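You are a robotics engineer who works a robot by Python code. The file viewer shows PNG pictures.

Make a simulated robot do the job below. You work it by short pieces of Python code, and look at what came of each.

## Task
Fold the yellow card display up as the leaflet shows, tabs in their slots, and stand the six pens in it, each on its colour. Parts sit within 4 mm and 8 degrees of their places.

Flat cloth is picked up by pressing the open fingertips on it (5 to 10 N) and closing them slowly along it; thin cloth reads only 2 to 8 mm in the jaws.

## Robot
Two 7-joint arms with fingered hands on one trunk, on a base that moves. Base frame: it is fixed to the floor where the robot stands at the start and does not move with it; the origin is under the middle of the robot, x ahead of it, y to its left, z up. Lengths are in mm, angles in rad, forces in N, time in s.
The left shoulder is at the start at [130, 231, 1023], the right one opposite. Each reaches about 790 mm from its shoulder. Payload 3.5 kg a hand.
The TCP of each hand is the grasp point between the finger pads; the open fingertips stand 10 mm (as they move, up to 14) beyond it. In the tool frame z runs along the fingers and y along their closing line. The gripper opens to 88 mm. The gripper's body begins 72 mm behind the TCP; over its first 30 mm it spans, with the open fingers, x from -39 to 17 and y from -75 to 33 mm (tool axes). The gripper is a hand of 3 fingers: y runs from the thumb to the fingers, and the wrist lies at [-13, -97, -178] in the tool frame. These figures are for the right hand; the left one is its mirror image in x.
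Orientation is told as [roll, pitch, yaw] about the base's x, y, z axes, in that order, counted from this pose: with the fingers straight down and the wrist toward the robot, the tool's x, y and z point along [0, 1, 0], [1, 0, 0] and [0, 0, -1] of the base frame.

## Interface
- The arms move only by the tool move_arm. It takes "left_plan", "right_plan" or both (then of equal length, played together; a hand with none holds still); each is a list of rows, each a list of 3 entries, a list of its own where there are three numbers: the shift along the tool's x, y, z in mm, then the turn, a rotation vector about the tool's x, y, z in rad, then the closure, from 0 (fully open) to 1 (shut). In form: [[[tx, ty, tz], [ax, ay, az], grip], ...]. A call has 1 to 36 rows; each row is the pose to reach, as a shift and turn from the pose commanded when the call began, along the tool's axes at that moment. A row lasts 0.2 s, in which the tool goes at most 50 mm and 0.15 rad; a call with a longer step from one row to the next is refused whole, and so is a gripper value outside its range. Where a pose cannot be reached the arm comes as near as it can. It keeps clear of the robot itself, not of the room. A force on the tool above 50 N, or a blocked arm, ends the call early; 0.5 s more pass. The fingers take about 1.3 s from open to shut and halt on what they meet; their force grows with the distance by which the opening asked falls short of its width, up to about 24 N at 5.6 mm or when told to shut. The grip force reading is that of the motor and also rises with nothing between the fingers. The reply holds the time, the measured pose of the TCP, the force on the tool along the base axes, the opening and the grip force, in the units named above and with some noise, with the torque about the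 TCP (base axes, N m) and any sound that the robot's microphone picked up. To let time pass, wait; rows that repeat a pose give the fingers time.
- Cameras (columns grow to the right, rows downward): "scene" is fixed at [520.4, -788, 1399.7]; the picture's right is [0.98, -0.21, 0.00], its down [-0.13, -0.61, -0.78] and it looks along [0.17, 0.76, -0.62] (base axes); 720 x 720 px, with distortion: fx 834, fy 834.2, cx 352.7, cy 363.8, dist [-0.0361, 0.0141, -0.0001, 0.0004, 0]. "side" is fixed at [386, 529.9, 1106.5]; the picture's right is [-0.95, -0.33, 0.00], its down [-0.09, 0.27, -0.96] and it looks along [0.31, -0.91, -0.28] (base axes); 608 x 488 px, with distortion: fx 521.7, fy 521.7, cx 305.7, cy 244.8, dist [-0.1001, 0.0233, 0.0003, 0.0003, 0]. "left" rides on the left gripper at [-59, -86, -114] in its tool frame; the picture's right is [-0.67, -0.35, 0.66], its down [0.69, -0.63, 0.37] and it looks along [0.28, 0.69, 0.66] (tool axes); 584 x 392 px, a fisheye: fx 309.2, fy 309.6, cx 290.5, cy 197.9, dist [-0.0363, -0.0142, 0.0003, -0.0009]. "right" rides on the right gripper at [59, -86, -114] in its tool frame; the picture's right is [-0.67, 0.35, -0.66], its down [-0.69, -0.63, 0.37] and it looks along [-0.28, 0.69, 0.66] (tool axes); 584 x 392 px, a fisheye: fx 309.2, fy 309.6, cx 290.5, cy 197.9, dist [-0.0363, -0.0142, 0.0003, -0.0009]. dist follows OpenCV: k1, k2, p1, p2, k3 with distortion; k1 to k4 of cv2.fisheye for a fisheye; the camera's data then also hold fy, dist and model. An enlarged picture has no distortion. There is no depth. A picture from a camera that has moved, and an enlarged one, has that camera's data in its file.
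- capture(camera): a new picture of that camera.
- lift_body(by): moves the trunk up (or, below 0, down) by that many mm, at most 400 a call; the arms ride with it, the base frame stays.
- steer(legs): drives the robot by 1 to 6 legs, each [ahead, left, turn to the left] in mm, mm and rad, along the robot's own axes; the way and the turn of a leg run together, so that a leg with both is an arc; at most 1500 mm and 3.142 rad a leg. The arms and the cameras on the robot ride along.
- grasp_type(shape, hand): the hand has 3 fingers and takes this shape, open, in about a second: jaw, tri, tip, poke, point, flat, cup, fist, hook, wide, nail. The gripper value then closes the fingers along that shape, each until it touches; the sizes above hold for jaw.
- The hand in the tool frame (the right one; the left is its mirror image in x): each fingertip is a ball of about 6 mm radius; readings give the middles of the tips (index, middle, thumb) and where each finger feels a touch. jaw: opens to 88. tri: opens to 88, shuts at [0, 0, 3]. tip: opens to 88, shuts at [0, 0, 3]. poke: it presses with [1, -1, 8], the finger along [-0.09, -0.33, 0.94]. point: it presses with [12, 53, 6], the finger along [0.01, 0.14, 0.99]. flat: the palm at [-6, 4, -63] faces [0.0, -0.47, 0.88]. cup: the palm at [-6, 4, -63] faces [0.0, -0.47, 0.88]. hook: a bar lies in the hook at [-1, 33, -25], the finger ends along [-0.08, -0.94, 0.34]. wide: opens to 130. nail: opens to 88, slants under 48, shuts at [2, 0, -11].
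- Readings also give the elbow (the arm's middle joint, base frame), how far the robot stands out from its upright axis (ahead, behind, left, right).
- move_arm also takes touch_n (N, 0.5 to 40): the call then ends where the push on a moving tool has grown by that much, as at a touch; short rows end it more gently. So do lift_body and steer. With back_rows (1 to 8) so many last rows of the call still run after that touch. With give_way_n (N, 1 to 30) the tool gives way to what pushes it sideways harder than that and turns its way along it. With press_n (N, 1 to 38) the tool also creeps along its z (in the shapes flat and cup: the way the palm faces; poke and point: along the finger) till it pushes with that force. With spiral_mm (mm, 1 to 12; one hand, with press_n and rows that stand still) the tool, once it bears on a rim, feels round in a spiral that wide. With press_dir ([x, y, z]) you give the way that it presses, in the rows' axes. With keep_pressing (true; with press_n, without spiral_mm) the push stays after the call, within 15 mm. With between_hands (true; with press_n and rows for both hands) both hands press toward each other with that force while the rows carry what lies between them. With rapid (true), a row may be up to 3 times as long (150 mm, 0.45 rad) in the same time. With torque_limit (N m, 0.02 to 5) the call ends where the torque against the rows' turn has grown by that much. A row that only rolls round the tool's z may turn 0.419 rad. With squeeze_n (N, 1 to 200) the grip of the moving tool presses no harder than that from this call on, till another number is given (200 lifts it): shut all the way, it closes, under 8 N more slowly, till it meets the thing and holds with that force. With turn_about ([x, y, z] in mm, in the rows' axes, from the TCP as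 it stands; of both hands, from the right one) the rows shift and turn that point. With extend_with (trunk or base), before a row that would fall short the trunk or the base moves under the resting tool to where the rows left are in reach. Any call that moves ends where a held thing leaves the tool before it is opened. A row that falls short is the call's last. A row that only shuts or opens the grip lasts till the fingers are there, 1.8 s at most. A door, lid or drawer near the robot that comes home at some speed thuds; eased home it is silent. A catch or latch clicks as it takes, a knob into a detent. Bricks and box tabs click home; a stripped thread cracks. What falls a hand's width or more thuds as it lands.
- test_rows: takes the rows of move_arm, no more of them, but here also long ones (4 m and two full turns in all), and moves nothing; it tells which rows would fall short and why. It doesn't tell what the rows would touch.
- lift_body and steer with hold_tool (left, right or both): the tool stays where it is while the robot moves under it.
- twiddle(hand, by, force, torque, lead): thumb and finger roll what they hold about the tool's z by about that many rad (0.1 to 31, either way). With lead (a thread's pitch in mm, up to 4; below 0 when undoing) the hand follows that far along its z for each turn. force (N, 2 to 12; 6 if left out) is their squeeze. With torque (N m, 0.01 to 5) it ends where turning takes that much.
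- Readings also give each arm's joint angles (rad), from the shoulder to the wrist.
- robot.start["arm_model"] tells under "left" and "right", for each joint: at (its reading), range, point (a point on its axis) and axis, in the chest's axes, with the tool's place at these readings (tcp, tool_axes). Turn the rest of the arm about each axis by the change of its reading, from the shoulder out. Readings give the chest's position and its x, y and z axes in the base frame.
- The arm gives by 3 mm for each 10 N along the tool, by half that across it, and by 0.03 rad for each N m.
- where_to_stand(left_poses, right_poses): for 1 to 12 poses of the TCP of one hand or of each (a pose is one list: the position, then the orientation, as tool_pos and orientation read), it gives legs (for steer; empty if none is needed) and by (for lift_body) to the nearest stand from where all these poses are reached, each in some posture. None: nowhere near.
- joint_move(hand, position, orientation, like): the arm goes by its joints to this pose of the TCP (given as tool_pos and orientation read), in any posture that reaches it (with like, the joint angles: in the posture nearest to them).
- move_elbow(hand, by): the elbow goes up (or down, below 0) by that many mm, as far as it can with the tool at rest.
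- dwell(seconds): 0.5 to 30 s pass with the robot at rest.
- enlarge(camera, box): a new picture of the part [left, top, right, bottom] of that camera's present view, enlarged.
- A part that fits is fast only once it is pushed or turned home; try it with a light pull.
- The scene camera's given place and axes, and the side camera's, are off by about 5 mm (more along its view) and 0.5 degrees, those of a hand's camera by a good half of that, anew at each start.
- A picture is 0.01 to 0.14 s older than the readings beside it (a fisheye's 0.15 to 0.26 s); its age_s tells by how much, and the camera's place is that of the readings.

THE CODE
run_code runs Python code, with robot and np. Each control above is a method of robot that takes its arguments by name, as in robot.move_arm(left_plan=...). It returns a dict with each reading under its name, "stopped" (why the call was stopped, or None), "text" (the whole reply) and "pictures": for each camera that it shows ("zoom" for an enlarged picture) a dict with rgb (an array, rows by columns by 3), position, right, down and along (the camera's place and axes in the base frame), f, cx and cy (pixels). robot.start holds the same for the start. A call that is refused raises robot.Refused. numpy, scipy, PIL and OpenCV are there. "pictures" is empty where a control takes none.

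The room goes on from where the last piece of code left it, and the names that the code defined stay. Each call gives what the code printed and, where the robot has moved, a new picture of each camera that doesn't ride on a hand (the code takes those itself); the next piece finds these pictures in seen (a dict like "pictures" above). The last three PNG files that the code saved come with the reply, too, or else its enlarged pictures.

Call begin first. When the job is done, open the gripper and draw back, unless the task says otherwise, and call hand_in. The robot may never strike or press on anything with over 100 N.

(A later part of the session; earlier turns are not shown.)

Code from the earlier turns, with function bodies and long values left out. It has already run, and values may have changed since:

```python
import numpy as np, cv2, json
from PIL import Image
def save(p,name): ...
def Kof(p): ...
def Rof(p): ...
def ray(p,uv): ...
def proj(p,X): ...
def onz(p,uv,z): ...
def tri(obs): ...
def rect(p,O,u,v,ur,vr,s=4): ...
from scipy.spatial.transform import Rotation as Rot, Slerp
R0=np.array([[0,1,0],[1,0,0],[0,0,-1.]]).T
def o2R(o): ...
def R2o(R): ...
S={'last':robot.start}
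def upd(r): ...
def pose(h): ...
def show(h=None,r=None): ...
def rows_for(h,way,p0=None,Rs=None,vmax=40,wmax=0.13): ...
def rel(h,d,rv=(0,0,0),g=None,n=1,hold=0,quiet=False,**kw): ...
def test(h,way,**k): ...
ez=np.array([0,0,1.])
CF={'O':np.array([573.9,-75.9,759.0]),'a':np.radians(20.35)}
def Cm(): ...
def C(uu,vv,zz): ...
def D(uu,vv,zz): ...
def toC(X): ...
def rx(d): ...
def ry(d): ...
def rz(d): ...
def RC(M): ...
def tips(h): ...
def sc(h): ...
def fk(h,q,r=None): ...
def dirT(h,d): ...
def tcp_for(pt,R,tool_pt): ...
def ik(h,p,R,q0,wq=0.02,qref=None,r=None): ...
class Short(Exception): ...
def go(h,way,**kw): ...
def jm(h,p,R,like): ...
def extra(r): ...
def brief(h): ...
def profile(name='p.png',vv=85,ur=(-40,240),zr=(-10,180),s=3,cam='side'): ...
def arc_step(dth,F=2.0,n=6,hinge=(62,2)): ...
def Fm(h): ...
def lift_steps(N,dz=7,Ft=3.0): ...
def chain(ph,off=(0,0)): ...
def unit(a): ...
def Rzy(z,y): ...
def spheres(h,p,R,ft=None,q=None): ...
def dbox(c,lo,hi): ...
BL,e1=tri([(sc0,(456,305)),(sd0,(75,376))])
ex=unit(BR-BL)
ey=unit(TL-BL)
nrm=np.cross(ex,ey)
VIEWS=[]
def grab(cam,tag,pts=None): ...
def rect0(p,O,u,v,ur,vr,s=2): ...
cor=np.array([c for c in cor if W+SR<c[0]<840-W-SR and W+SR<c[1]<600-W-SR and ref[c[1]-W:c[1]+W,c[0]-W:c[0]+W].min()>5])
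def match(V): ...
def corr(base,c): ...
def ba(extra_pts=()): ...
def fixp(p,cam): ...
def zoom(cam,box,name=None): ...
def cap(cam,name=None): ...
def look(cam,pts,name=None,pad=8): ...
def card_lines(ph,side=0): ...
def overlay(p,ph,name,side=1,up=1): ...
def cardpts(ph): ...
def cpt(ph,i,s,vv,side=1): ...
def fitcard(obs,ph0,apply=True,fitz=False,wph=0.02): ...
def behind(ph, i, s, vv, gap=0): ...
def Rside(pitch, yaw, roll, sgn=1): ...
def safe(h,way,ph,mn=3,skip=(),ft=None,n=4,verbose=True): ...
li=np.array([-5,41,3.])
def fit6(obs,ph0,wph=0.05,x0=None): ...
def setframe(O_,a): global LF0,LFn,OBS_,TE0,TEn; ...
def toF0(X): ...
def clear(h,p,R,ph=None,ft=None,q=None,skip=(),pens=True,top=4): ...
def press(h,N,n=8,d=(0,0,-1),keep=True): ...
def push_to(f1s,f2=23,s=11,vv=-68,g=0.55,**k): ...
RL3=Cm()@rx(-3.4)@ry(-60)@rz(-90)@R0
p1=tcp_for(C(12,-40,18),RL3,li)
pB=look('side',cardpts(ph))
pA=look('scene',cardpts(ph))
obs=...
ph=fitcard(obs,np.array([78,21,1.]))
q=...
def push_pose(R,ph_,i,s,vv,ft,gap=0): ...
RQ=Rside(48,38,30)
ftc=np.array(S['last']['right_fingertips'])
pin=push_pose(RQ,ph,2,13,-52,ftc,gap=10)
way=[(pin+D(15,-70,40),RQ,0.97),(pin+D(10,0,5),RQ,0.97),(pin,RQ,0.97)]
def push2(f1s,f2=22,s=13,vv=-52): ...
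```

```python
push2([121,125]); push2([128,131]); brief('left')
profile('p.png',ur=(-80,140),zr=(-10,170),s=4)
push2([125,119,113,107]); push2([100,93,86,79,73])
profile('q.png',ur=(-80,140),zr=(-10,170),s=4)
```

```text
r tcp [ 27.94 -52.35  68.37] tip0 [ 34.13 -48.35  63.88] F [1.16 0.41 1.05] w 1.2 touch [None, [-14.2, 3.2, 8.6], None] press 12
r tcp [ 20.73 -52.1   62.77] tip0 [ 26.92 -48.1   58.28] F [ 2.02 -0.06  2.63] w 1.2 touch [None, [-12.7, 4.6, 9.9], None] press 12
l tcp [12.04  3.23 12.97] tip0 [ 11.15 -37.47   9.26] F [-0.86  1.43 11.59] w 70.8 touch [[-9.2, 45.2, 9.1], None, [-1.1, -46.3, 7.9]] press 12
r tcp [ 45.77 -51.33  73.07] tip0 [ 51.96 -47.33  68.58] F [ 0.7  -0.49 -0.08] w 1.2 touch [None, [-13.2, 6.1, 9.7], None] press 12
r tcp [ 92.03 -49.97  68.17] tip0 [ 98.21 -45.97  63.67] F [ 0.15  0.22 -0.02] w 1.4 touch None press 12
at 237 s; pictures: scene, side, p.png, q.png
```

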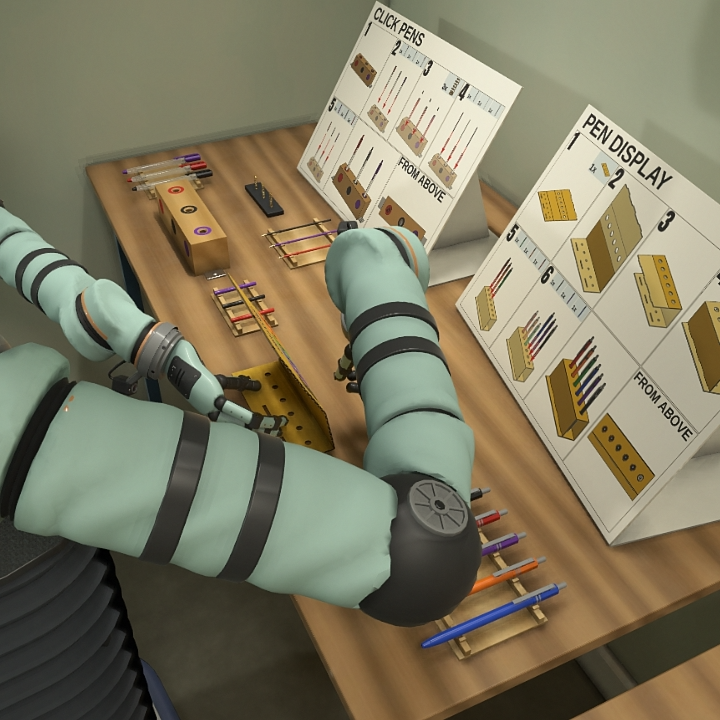

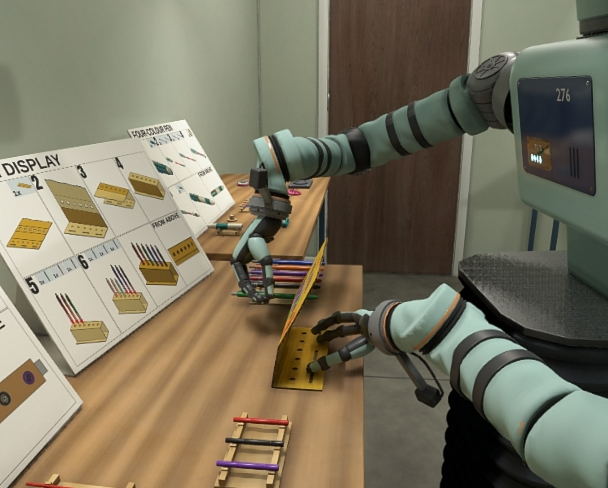

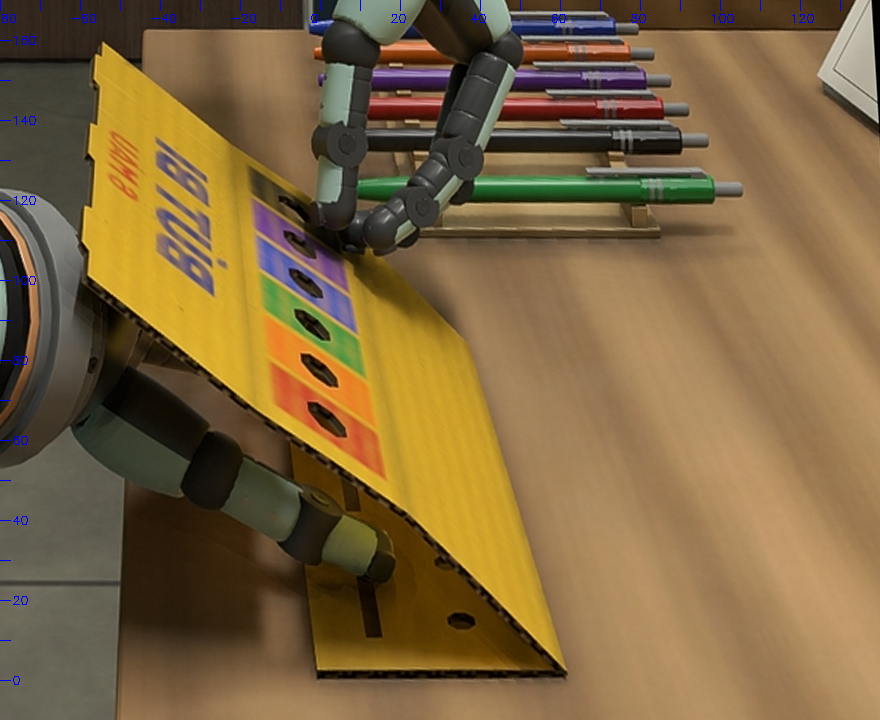

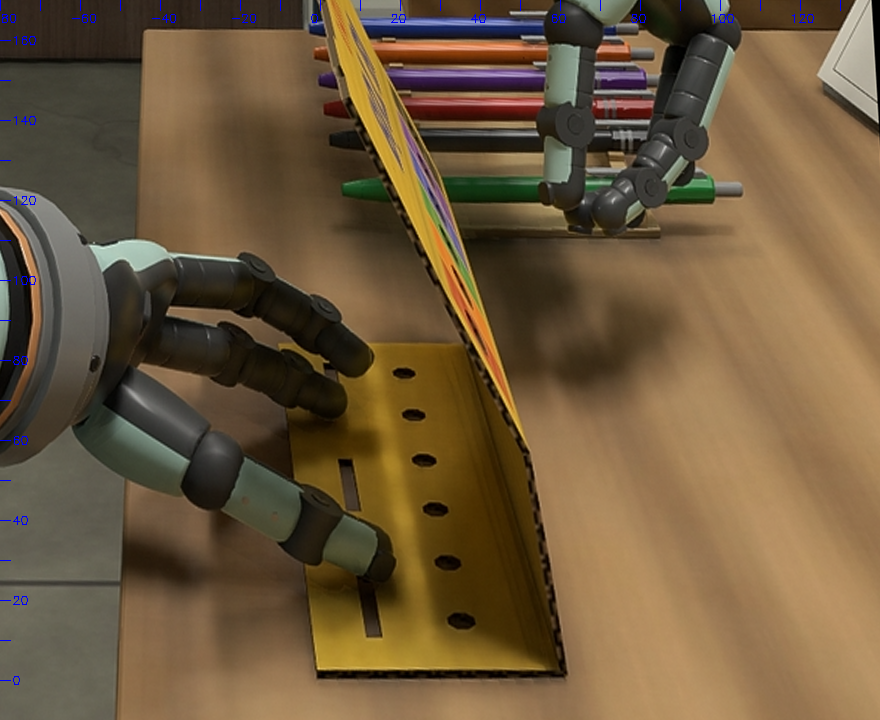

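```python
ph=np.array([99,17,3.])
rel('right',D(20,-80,60),n=5,quiet=True); sc('right')
rel('left',(0,0,12),n=4,quiet=True); brief('left')
rel('left',D(-40,30,25),n=4,quiet=True); rel('left',D(-10,120,60),n=6,quiet=True); sc('left')
print(toC([*S['last']['robot x, y, heading'][:2],759]),S['last']['robot x, y, heading'],CF)
pA=look('scene',cardpts(ph)); pB=look('side',cardpts(ph)); pC=look('left',cardpts(ph))
overlay(pA,ph,'a.png');overlay(pB,ph,'b.png');overlay(pC,ph,'c.png')
```

```text
right tcp [ 111.32 -131.27  131.87] tips [[117.5, -127.3, 127.4], [112.4, -139.0, 122.3], [103.9, -127.7, 134.2]] F [ 0.26 -0.67 -0.9 ] q [1.065, 1.066, -0.806, 1.923, 1.838, -1.63, 2.128] elb [ -43.48 -463.48  284.47]
l tcp [12.7   2.98 20.27] tip0 [ 12.54 -38.9   17.24] F [ 0.5  -0.52  0.7 ] w 66.0 touch [None, None, [-11.0, -40.0, 9.1]] press None
left tcp [-37.51 153.07 105.77] tips [[-37.7, 111.2, 102.9], [-30.9, 111.0, 115.0], [-34.0, 195.0, 101.5]] F [-0.46  0.71  0.3 ] q [0.326, 1.41, -0.798, 2.517, -0.045, -0.358, 0.054] elb [-341.56  486.37  283.27]
[-393.48  -56.57    1.37] [187.7, -216.1, 0.357] {'O': array([560.03, -76.83, 757.63]), 'a': np.float64(0.2151635041764756)}
at 243 s; pictures: scene, side, a.png, b.png, c.png
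```

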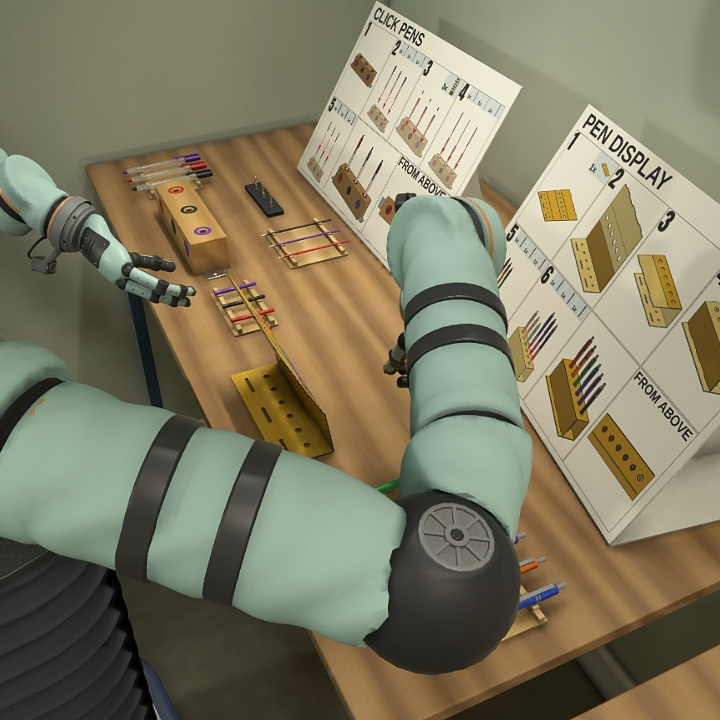

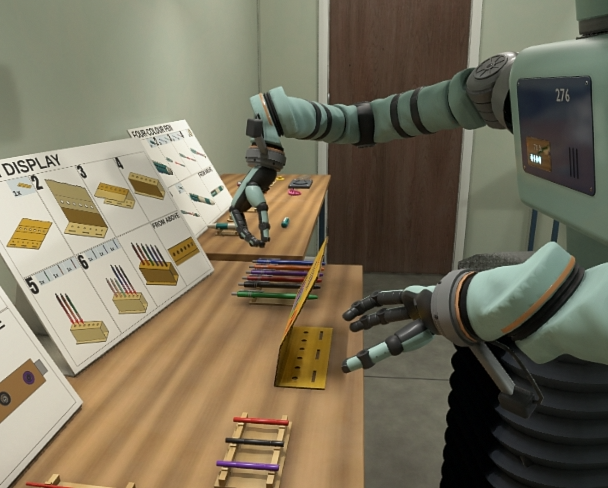

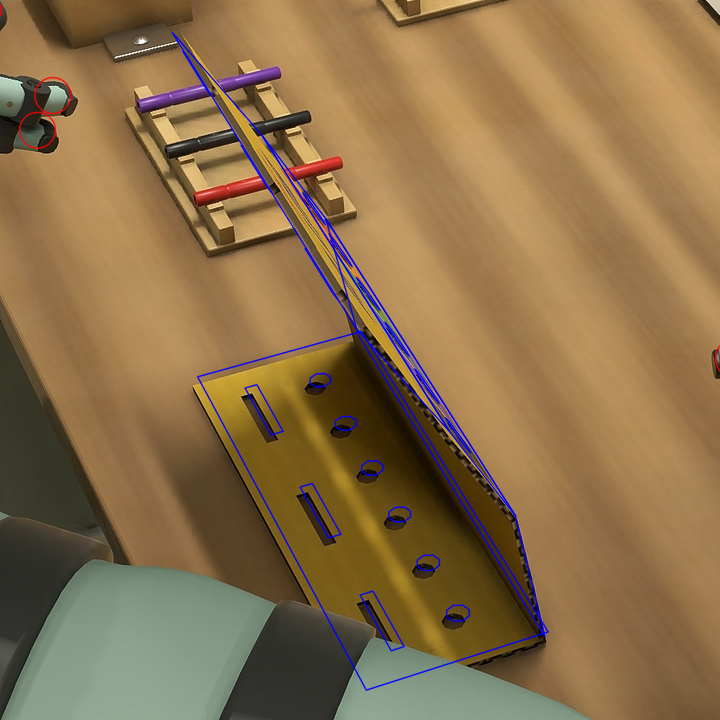

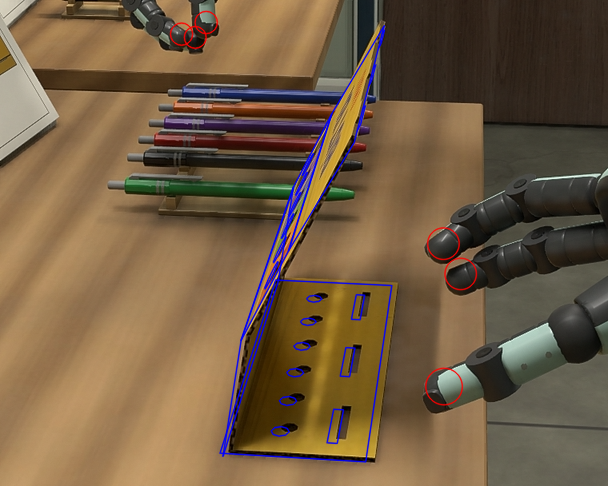

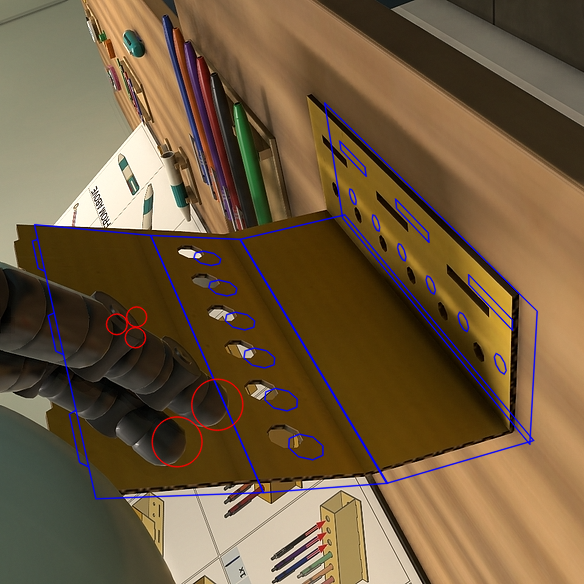

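```python
obs=[(pB,(0,0,85),(375,458)),(pB,(0,0,-85),(397,282)),(pB,(0,39,65),(288,429)),(pB,(0,39,-65),(320,296)),(pA,(0,0,85),(193,387)),(pA,(0,39,65),(315,387)),(pA,(0,39,-65),(453,620)),(pB,(3,54.5,-85),(384,24)),(pA,(1,56,-85),(513,521)),(pB,(1,56,85),(246,337))]
ph=fitcard(obs,np.array([99,17,3.])); setframe(CF['O'],CF['a'])
rel('right',D(0,-90,30),n=5,quiet=True)
r=upd(robot.steer(legs=[[-30,60,0],[0,0,-0.142]])); extra(r); print(toC([*r['robot x, y, heading'][:2],759]),r['robot x, y, heading']); sc('left'); sc('right')
def Rpinch(h,psi,alpha,thumb_out):
    d=np.array([np.cos(np.radians(psi)),0,np.sin(np.radians(psi))]); n=np.array([d[2],0,-d[0]]); sg=1 if h=='right' else -1
    z=np.cos(np.radians(alpha))*np.array([0,sg,0])-np.sin(np.radians(alpha))*d
    return Rzy(z,-n if thumb_out else n)
FTS={'right':np.array([[5,7.5,3],[-9,7.5,3],[0,-7.5,3.]]),'left':np.array([[-5,7.5,3],[9,7.5,3],[0,-7.5,3.]])}
TIPS=('indextip','middletip','thumbtip')
qL=np.array([0.6,0.7,-0.9,1.9,0.5,-0.6,1.0])
for f1 in (99,84):
    R_=Rpinch('left',f1,22,False); p_=C(*cpt((f1,17,3),1,27,62,0)); qL,e,ea,pts=ik('left',p_,R_,qL); print('L',f1,qL,round(e,1),toC(pts[3]),clear('left',p_,R_,(f1,105,3),q=qL,ft=FTS['left'],skip=TIPS))
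qR=np.array([1.0,0.8,-0.9,1.5,1.5,-1.0,2.4])
for f1,f2,ga in [(99,17,0),(97,45,8),(92,75,12),(92,105,12)]:
    R_=Rpinch('right',f1+f2+ga,8,True); p_=C(*cpt((f1,f2,3),2,31,-55,0)); qR,e,ea,pts=ik('right',p_,R_,qR); print('R',f2,qR,round(e,1),toC(pts[3]),clear('right',p_,R_,(f1,f2,3),q=qR,ft=FTS['right'],skip=TIPS))
```

```text
shift [-2.9  -3.1  -0.02] yaw 12.51 ph [97.73 10.44 16.14] res [0.62 0.26 0.65 0.15 1.42 0.33 0.23 0.05 0.33 0.66]
[-428.04    2.64    1.39] [139.4, -170.6, 0.221]
left tcp [-46.45 158.4  104.29] tips [[-53.1, 117.0, 101.3], [-46.3, 115.8, 113.4], [-36.6, 199.3, 100.2]] F [ 0.9  -1.02  0.7 ] q [0.332, 1.412, -0.803, 2.51, -0.049, -0.344, 0.047] elb [-295.84  529.82  286.69]
right tcp [  47.25 -234.21  159.29] tips [[53.9, -231.2, 154.8], [47.2, -242.1, 149.7], [40.4, -229.6, 161.6]] F [ 0.69  0.36 -0.1 ] q [0.927, 1.314, -0.644, 1.948, 2.011, -1.602, 1.904] elb [-200.65 -494.71  321.39]
L 99 [ 0.49  0.79 -0.83  1.76  0.74 -0.02  1.23] 0.0 [-243.13  428.31  139.51] [('flange/kit', -0.0), ('middle/p1', 2.0), ('index/p1', 2.0), ('thumb/p1', 3.0)]
L 84 [ 0.61  0.86 -0.9   1.77  0.97 -0.21  1.41] 0.0 [-214.12  436.35  165.11] [('index/p1', 2.0), ('middle/p1', 2.0), ('thumb/p1', 3.0), ('thumb/p2', 4.0)]
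R 17 [ 1.06  0.9  -1.15  1.49  2.81 -1.32  2.95] 3.5 [-126.56 -411.94  247.33] [('middle/p2', 2.0), ('index/p2', 2.0), ('middle/p3', 3.0), ('thumb/p2', 3.0)]
R 45 [ 0.99  0.97 -1.09  1.69  2.43 -1.08  2.74] 0.0 [-144.83 -432.1   246.72] [('index/p2', 2.0), ('thumb/p2', 3.0), ('middle/p2', 4.0), ('middle/p3', 5.0)]
R 75 [ 0.82  1.   -1.01  1.88  1.89 -0.73  2.53] 0.0 [-179.33 -449.7   223.68] [('index/p2', 1.0), ('thumb/p2', 2.0), ('middle/p2', 4.0), ('middle/p3', 6.0)]
R 105 [ 0.57  0.91 -0.88  1.91  1.35 -0.44  2.26] 0.0 [-227.97 -446.52  173.19] [('palm/pens', -5.0), ('index/p2', 1.0), ('thumb/p2', 2.0), ('middle/p2', 4.0)]
at 246 s; pictures: scene, side
```

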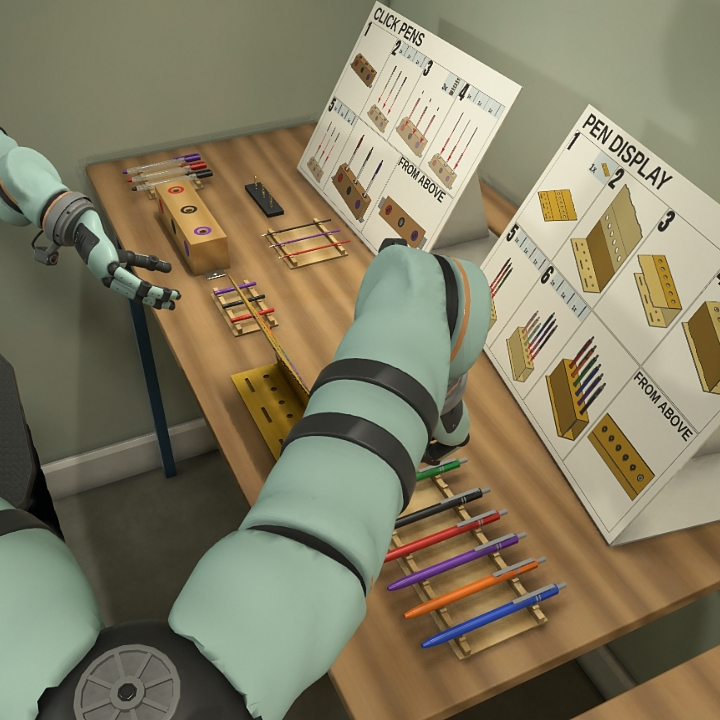

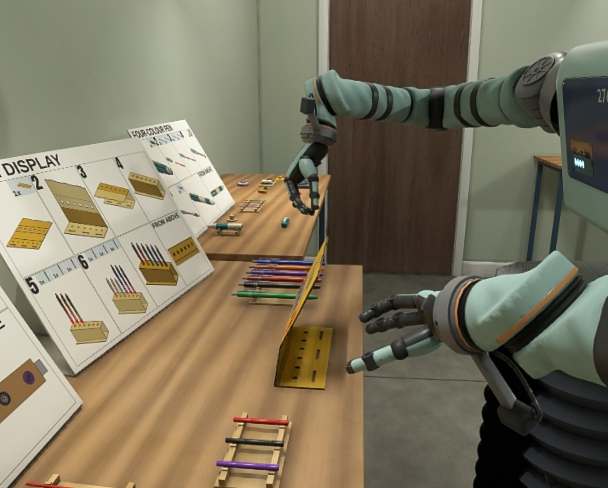

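```python
penbox=np.array([[x,y,z] for x in(615,815) for y in(-400,-180) for z in(760,790)])
rel('right',D(0,0,0),quiet=True)
pS=fixp(robot.start['pictures']['scene'],'scene'); pD=fixp(robot.start['pictures']['side'],'side')
pR=look('right',penbox,'a.png'); pSd=look('side',penbox,'b.png')
im=Image.fromarray(pS['rgb']).crop((320,440,590,670)).resize((1080,920),Image.BICUBIC); im.save('c.png')
```

```text
at 246 s; pictures: scene, side, a.png, b.png, c.png
```

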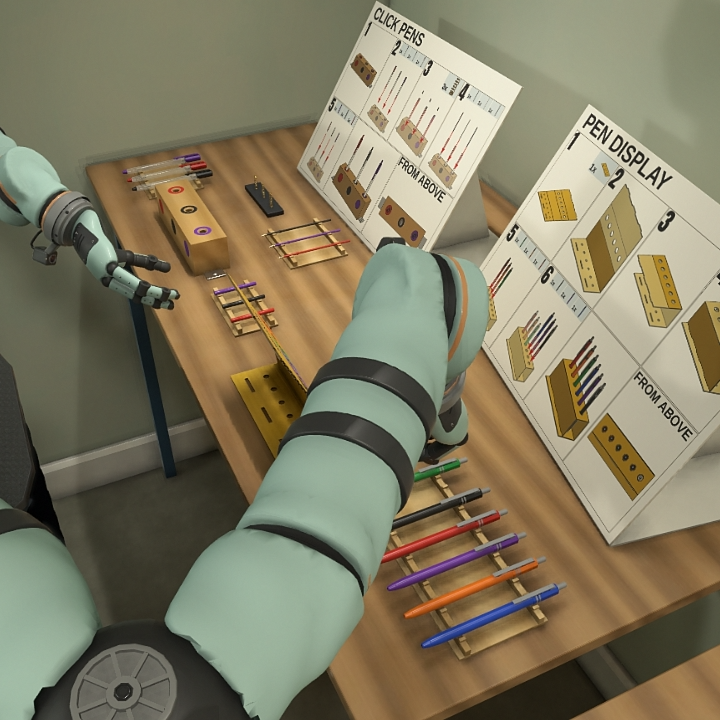

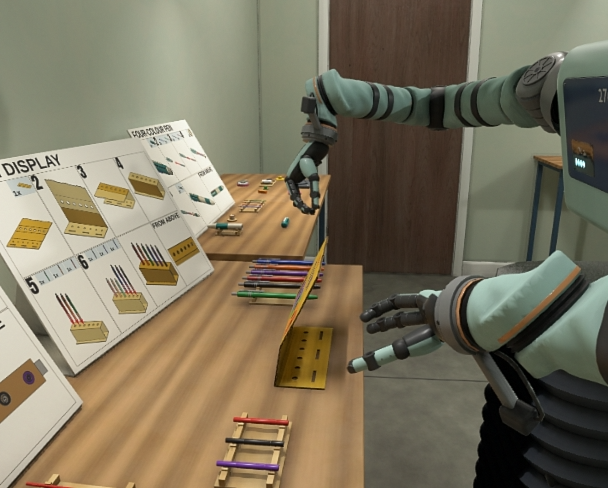

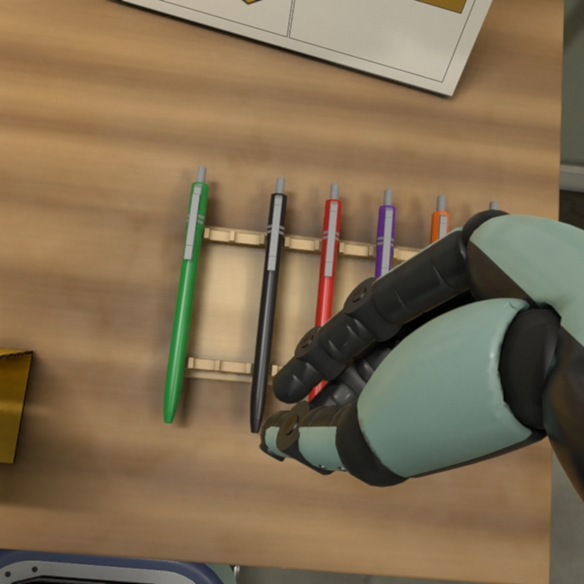

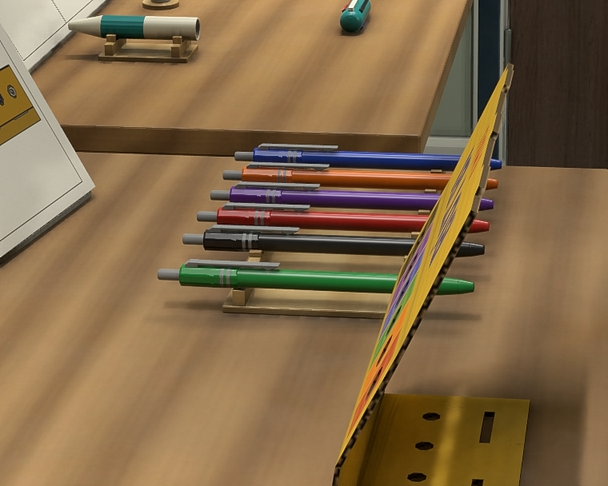

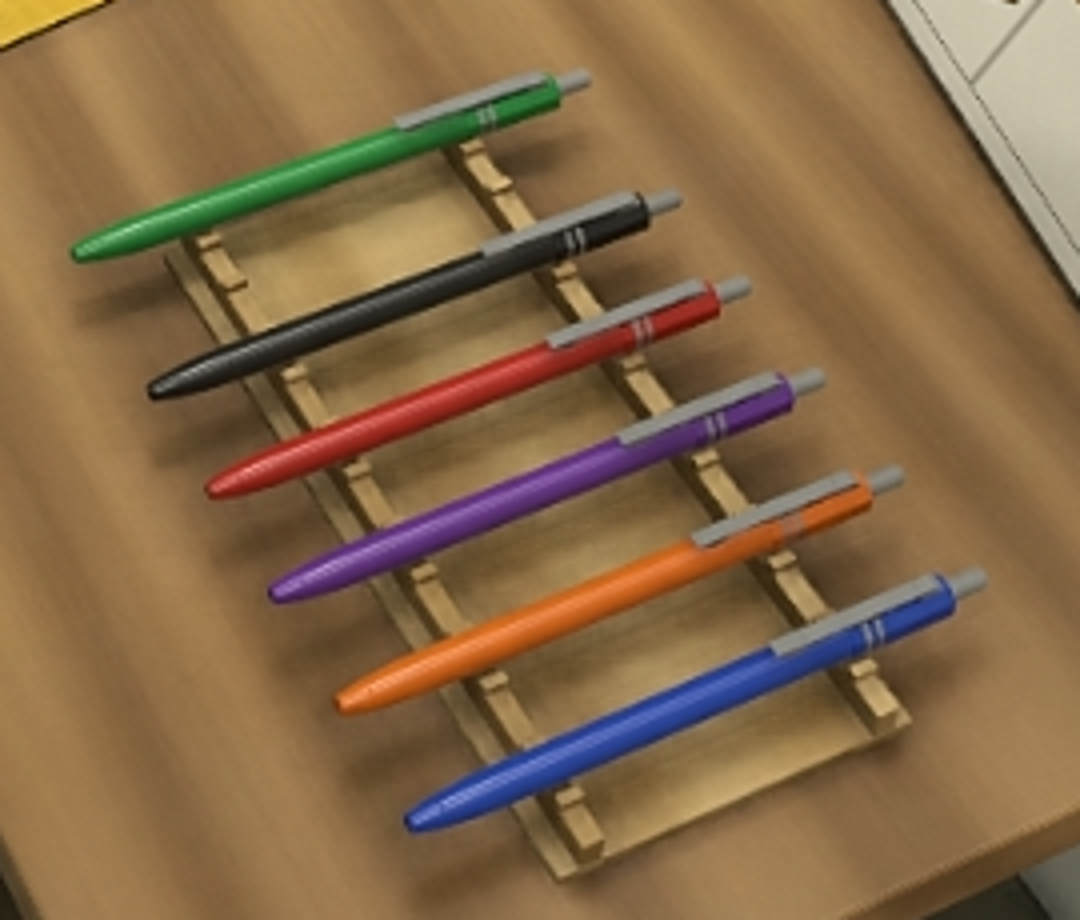

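```python
def c2s(x,y): return (320+(x+.5)/4-.5,440+(y+.5)/4-.5)
E={'green':[(76,254),(589,78),(168,421),(202,167),(474,287),(158,274)],
'black':[(152,390),(680,199),(255,431),(281,178),(485,250),(183,239)],
'red':[(209,490),(749,285),None,(335,184),(489,227),(197,216)],
'purple':[(273,594),(824,377),None,(388,190),(494,204),(210,194)],
'orange':[(338,704),(902,475),None,(441,196),(498,184),(223,175)],
'blue':[(409,822),(986,577),None,(494,202),(502,164),(235,156)]}
PEN={}
for k,e in E.items():
    t,e1=tri([(pS,c2s(*e[0])),(pSd,e[4])]+([(pR,e[2])] if e[2] else [])); b,e2=tri([(pS,c2s(*e[1])),(pSd,e[5]),(pR,e[3])])
    PEN[k]=(t,b); print(k,t,b,e1,e2,'len',np.linalg.norm(b-t).round(1),'yaw',np.degrees(np.arctan2(*(b-t)[[1,0]])).round(1),toC(t),toC(b))
for uv1,uv2 in [((236,318),(233,419)),((274,310),(288,422))]: print(tri([(pS,uv1),(pD,uv2)]))
for uv1,uv2 in [((236,318),(288,422)),((274,310),(233,419)),((216,292),(277,467)),((255,283),(217,464))]:
    X,e=tri([(pS,uv1),(pD,uv2)]); print(toC(X),toF0(X),e)
```

```text
green [ 623.41 -238.75  775.27] [ 766.29 -206.82  774.8 ] [1.4, 0.4, 1.5] [1.4, 0.5, 1.8] len 146.4 yaw 12.6 [  29.72 -168.71   17.66] [ 176.13 -168.48   17.18]
black [ 632.6  -284.92  775.38] [ 775.52 -252.21  774.59] [1.4, 0.6, 1.3] [1.3, 0.5, 1.6] len 146.6 yaw 12.9 [  28.7  -215.78   17.77] [ 175.31 -214.79   16.97]
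red [ 640.23 -315.49  774.91] [ 782.62 -283.22  774.9 ] [0.4, 0.4] [1.0, 0.5, 1.5] len 146.0 yaw 12.8 [  29.53 -247.27   17.29] [ 175.52 -246.61   17.29]
purple [ 647.37 -347.02  775.47] [ 789.89 -314.32  775.17] [0.6, 0.6] [1.1, 0.6, 1.6] len 146.2 yaw 12.9 [  29.67 -279.6    17.86] [ 175.89 -278.54   17.56]
orange [ 654.35 -377.72  775.34] [ 797.07 -345.53  774.85] [0.5, 0.5] [1.0, 0.4, 1.3] len 146.3 yaw 12.7 [  29.83 -311.09   17.72] [ 176.13 -310.57   17.24]
blue [ 661.48 -409.11  775.65] [ 804.3  -376.9   775.15] [0.5, 0.5] [1.2, 0.1, 1.3] len 146.4 yaw 12.7 [  29.99 -343.27   18.04] [ 176.41 -342.76   17.53]
(array([580.41, 116.9 , 773.1 ]), [23.8, 23.8])
(array([580.95,  90.46, 773.84]), [27.9, 27.9])
[ 35.26 174.21  16.07] [ 42.07 169.06  14.68] [3.8, 3.8]
[ 90.78 174.44  14.  ] [ 97.1  161.71  12.61] [0.0, 0.0]
[ 33.07 244.73  15.32] [ 49.52 239.22  13.94] [1.0, 1.0]
[ 89.37 245.77  13.82] [105.43 232.57  12.43] [0.3, 0.3]
at 246 s; pictures: none, as the robot has not moved
```

```python
FP=(CF['O'].copy(),Cm().copy())   # frame of the pens' box
def clear(h,p,R,ph=None,ft=None,q=None,skip=(),pens=True,top=4):
    res={}
    def put(k,d): res[k]=min(res.get(k,1e9),d)
    ch=chain(ph) if ph is not None else None
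    for n,c,r_ in spheres(h,p,R,ft,q):
        X=C(*c); c0=toF0(X); c1=(X-FP[0])@FP[1]
        put(n+'/table',np.hypot(max(0,-(X-[485,20,759])@[0.976,0.218,0]),max(0,c[2]))-r_)
        put(n+'/leaflet',(X-BL)@nrm-5.5-r_)
        if pens: put(n+'/pens',dbox(c1,(27,-362,0),(178,-160,26))-r_)
        put(n+'/kit',dbox(c0,(35,135,0),(112,255,19))-r_); put(n+'/block',dbox(c0,(30,270,0),(140,500,55))-r_)
        if ch is not None and n not in skip:
            for i in range(4):
                a,b=ch[i],ch[i+1]; c2=c[[0,2]]; t=np.clip((c2-a)@(b-a)/((b-a)@(b-a)),0,1)
                put(n+'/p%d'%i,np.hypot(np.linalg.norm(c2-a-t*(b-a)),max(0,abs(c[1])-85))-r_-1.25)
    return [(k,round(float(d),0)) for k,d in sorted(res.items(),key=lambda x:x[1])[:top]]
ph=np.array([98,17,2.])
RLp=Rpinch('left',98,30,False); pLp=C(*cpt(ph,1,25,63,0))+ez*2
zl=RLp[:,2]; ftl=np.array([[-5,21,3],[9,21,3],[0,-21,3.]])
way=[(C(15,170,110),RC(ry(-60)@rz(-90)) ,0.65),(pLp-zl*75+ez*10,RLp,0.65),(pLp-zl*42,RLp,0.65)]
rv=Rot.from_matrix(pose('left')[1].T@RLp).as_rotvec(); print(np.degrees(np.linalg.norm(rv)))
way[0]=(C(20,160,115),pose('left')[1]@Rot.from_rotvec(rv*0.4).as_matrix(),0.65)
print(safe('left',way+[(pLp,RLp,0.65)],ph,ft=ftl)); test('left',way+[(pLp,RLp,0.65)])
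```

```text
134.2762146133089
worst ('thumbtip/p1', 13.0) q [ 0.41  0.7  -0.66  1.84  0.82 -0.35  1.15]
True
every row is in reach
left fingertips at the last pose, as now bent (base frame): [[642.0, -3.0, 794.0], [643.0, 5.0, 781.0], [561.0, -18.0, 778.0]]
at 246 s; pictures: scene, side
```

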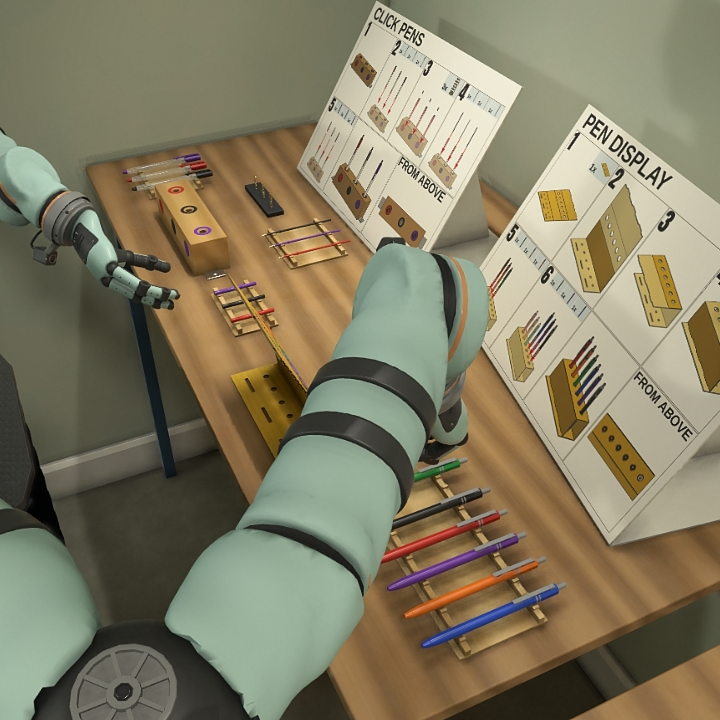

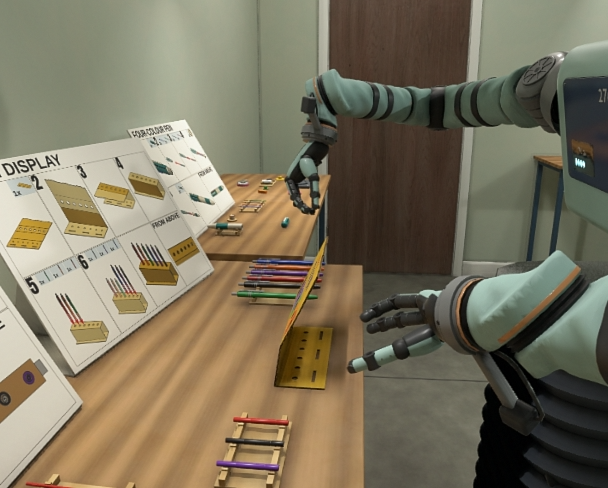

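```python
def grab(cam,tag):
    base=robot.capture(camera=cam)['pictures'][cam]
    g=np.array([BL+ex*a+ey*b for a in np.linspace(0,430,6) for b in np.linspace(0,290,5)])
    uv=proj(base,g); h_,w_=base['rgb'].shape[:2]
    ok=(uv[:,0]>0)&(uv[:,0]<w_)&(uv[:,1]>0)&(uv[:,1]<h_)&(((g-base['position'])@base['along'])>0)
    if ok.sum()<4: print('not seen'); return
    uv=uv[ok]; p=robot.enlarge(camera=cam,box=[int(b) for b in (uv[:,0].min(),uv[:,1].min(),uv[:,0].max(),uv[:,1].max())])['pictures']['zoom']
    V=dict(cam=cam,tag=tag,p=p,base=base); n=match(V)
    if n>=10:
        ks=list(V['m']); dd=np.array([V['m'][k] for k in ks]); o=V['p']['position']; X=o+dd*(((BL-o)@nrm)/(dd@nrm))[:,None]
        ab=np.c_[(X-BL)@ex,(X-BL)@ey]; c=cor[ks]/2.; H,mask=cv2.findHomography(c,ab,cv2.RANSAC,0.8)
        e=np.linalg.norm(cv2.perspectiveTransform(c.reshape(-1,1,2),H).reshape(-1,2)-ab,axis=1); V['m']={k:V['m'][k] for k,ee in zip(ks,e) if ee<0.6}
        print(tag,n,len(V['m'])); VIEWS.append(V)
    else: print(tag,'few',n)
grab('left','l0')
go('left',way[:1],vmax=20,wmax=0.1,hold=2,quiet=True); sc('left'); grab('left','l1')
go('left',way[1:2],vmax=20,wmax=0.1,hold=2,quiet=True); sc('left'); grab('left','l2')
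go('left',way[2:3],vmax=12,wmax=0.1,hold=2,quiet=True); sc('left'); grab('left','l3')
ba()
pC=look('left',cardpts(ph)); overlay(pC,ph,'c.png'); pA=look('scene',cardpts(ph)); overlay(pA,ph,'a.png')
```

```text
l0 70 64
left tcp [ 19.23 160.83 114.29] tips [[24.2, 141.2, 123.6], [36.2, 148.6, 125.5], [12.8, 176.8, 99.9]] F [-0.08 -0.16  0.02] q [0.506, 1.354, -0.757, 2.258, 0.48, -0.173, 0.504] elb [-264.48  522.96  279.89]
l1 50 41
left tcp [ 54.81 127.74  75.69] tips [[75.9, 123.9, 81.6], [77.4, 129.7, 68.6], [32.9, 125.3, 71.1]] F [ 0.28 -0.02 -0.17] q [0.405, 0.997, -0.634, 1.984, 1.005, -0.272, 1.162] elb [-266.83  477.7   184.39]
l2 149 143
left tcp [54.06 98.51 47.49] tips [[75.1, 94.7, 53.4], [76.6, 100.5, 40.5], [32.2, 96.0, 42.9]] F [-0.21  0.05  0.2 ] q [0.387, 0.852, -0.641, 1.927, 0.916, -0.312, 1.147] elb [-264.97  450.55  147.79]
l3 144 132
rms [0.08, 0.08, 0.07, 0.09, 0.06, 0.07, 0.04, 0.08, 0.06, 0.08, 0.06]
scene [ 4.4  -0.37  4.51 -1.98 -7.88  0.93] +- [1.67 1.74 2.84 1.82 1.65 1.33]
side [ 1.7   0.41 -2.58  0.03  5.09  0.83] +- [1.22 1.11 2.53 1.45 1.36 1.78]
left [ 2.14  1.03 -0.1   1.18  3.47  1.76] +- [0.61 0.54 1.45 1.41 1.27 2.05]
right [-1.39  1.97 -1.73 -0.84  2.46 -1.44] +- [0.81 0.76 1.09 1.83 1.64 1.53]
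plane [-3.88  8.37  6.64] [1.37 1.49 0.76]
at 254 s; pictures: scene, side, c.png, a.png
```

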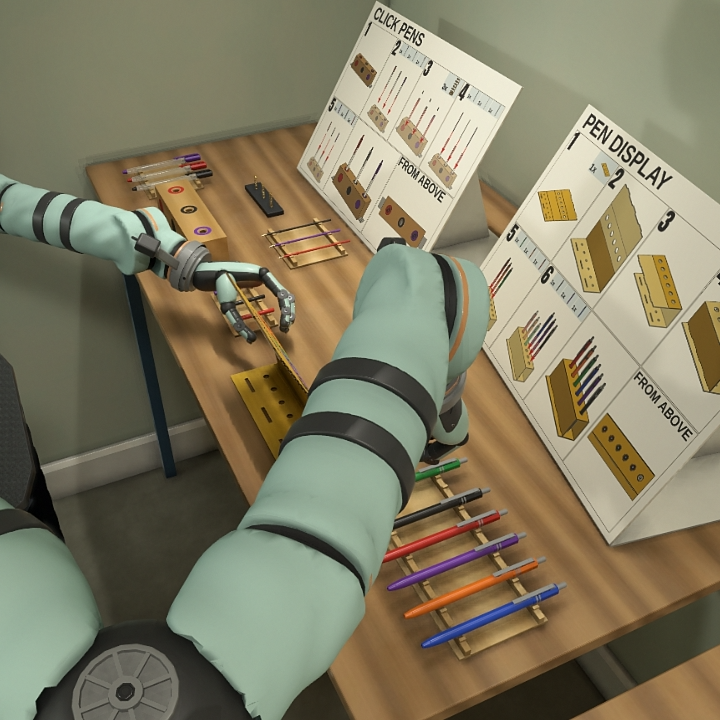

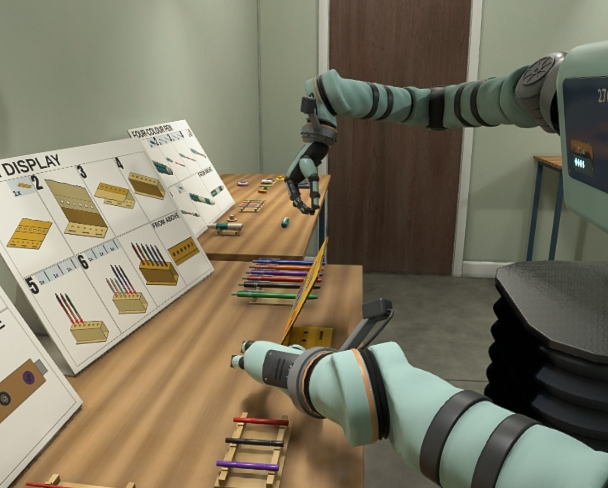

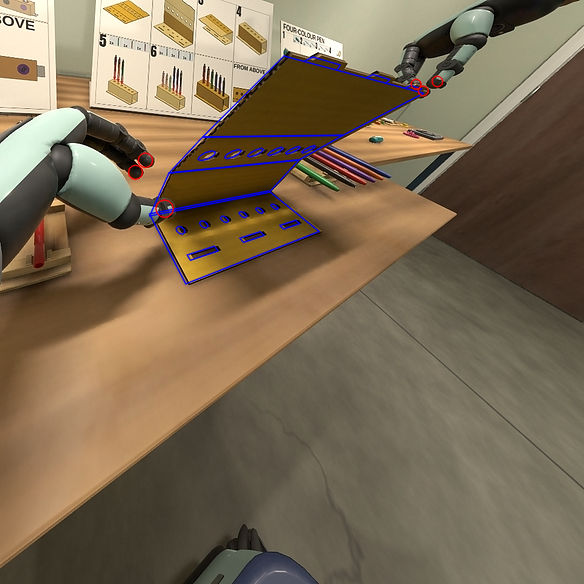

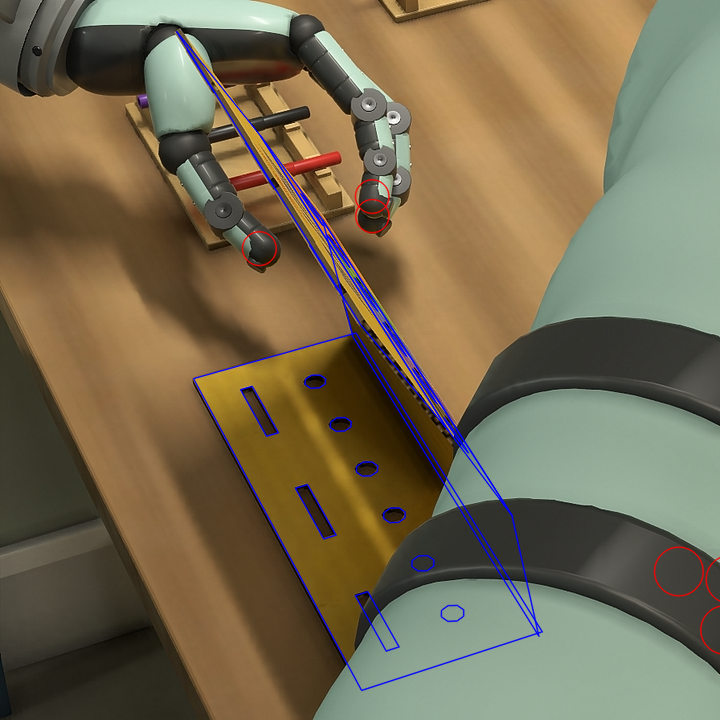

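```python
go('left',[(pLp,RLp,0.65)],vmax=8,hold=2,quiet=True); sc('left')
for g in (0.75,0.85,0.92):
    rel('left',(0,0,0),g=g,n=1,hold=2,quiet=True)
r=rel('left',(0,0,0),g=1.0,n=1,hold=4,quiet=True); sc('left'); show('left'); print(r['left_fingertips'],r.get('left_touch'))
pC=look('left',cardpts(ph),pad=2); overlay(pC,ph,'c.png'); pA=look('scene',cardpts(ph)); overlay(pA,ph,'a.png')
```

```text
left tcp [60.39 63.3  29.79] tips [[81.4, 59.4, 35.8], [83.0, 65.3, 22.9], [38.5, 60.9, 25.1]] F [ 0.1  -0.48  0.01] q [0.401, 0.702, -0.649, 1.852, 0.836, -0.356, 1.136] elb [-262.88  417.    119.29]
left tcp [60.39 63.3  29.89] tips [[65.9, 59.0, 33.7], [68.7, 66.0, 21.6], [57.3, 63.0, 29.5]] F [ 0.07 -0.12  0.3 ] q [0.4, 0.702, -0.649, 1.852, 0.836, -0.358, 1.136] elb [-262.88  417.    119.29]
left t 261.9 pos [603.1, -5.6, 787.5] ori [-1.044, -0.143, 0.218] F [-0.2, -0.5, 0.4] T [-0.01, -0.02, 0.01] w 4.0 gf 23.8 stop None
[[-4.7, 6.0, 2.2], [9.5, 7.0, 2.4], [-0.2, -3.1, 0.2]] [[-3.7, 2.4, 1.9], [8.2, 3.5, 1.5], [-0.4, 0.7, 0.5]]
at 262 s; pictures: scene, side, c.png, a.png
```

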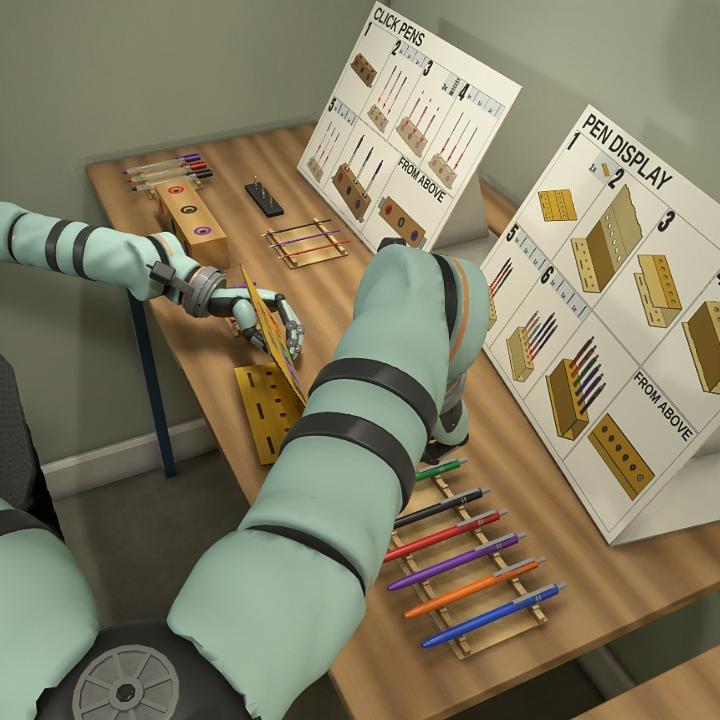

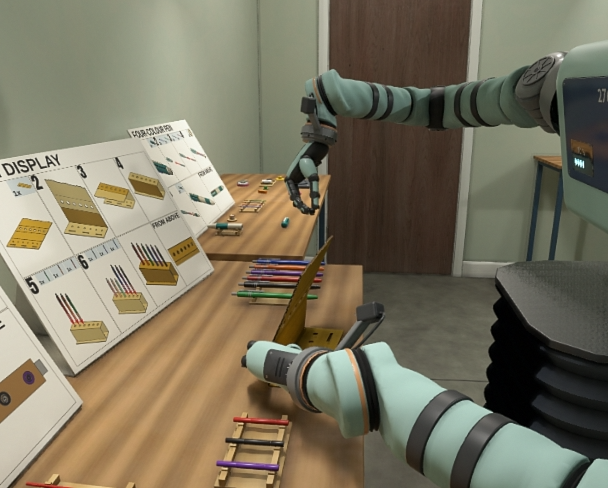

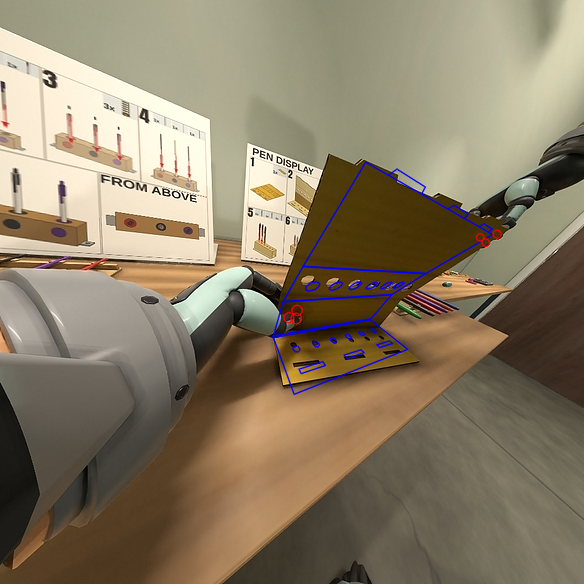

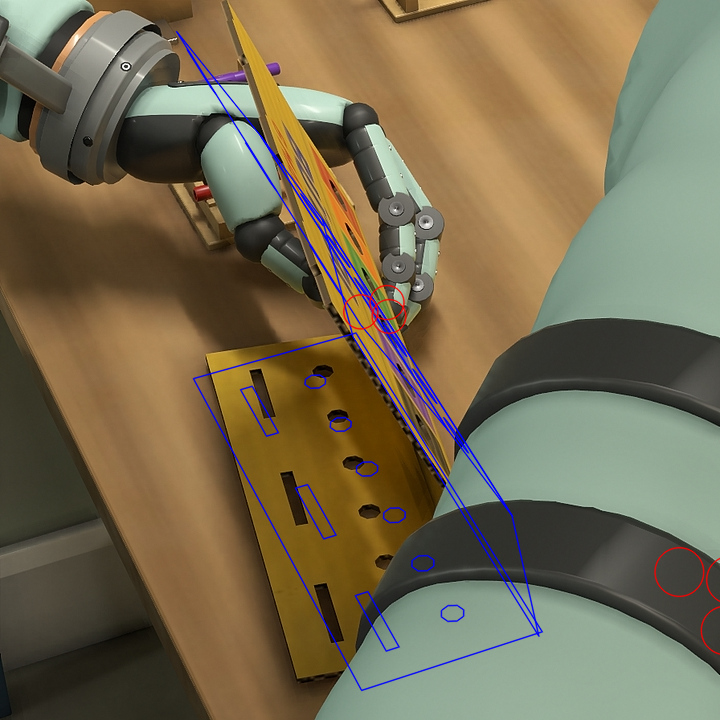

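```python
obs=[(pA,(0,0,85),(206,353)),(pA,(0,0,-85),(297,679)),(pA,(0,39,65),(323,371)),(pA,(0,39,39),(338,416)),(pA,(0,39,-13),(370,511)),(pC,(0,0,85),(282,384)),(pC,(0,0,-85),(419,360)),(pC,(3,54.5,85),(329,155)),(pC,(2,23,65),(308,281)),(pC,(0,39,65),(288,345))]
O6,M6,ph6=fit6(obs,ph,wph=0.3)
RRp=Rpinch('right',132,12,True); pRp=C(*cpt(ph,2,31,-55,0)); zr=RRp[:,2]; ftr=np.array([[5,24,3],[-9,24,3],[0,-24,3.]])
way=[(pRp-zr*110+ez*25,RRp,0.6)]
print(safe('right',way,ph,ft=ftr)); test('right',way+[(pRp,RRp,0.6)])
```

```text
O [-4.75  8.91  3.36] pitch,roll,yaw [ 2.84 -0.05  4.06] ph [98.57 16.06  1.21] res [0.29 0.44 0.25 0.24 0.15 0.52 0.61 0.23 1.08 4.98]
crease1 ends [68.98 83.89  0.21] [ 44.02 -84.27   0.37]
worst ('middletip/p3', 68.0) q [ 0.96  1.21 -0.98  1.67  2.81 -1.46  2.95]
True
every row is in reach
right fingertips at the last pose, as now bent (base frame): [[607.0, -124.0, 833.0], [597.0, -123.0, 843.0], [615.0, -121.0, 847.0]]
at 262 s; pictures: scene, side
```

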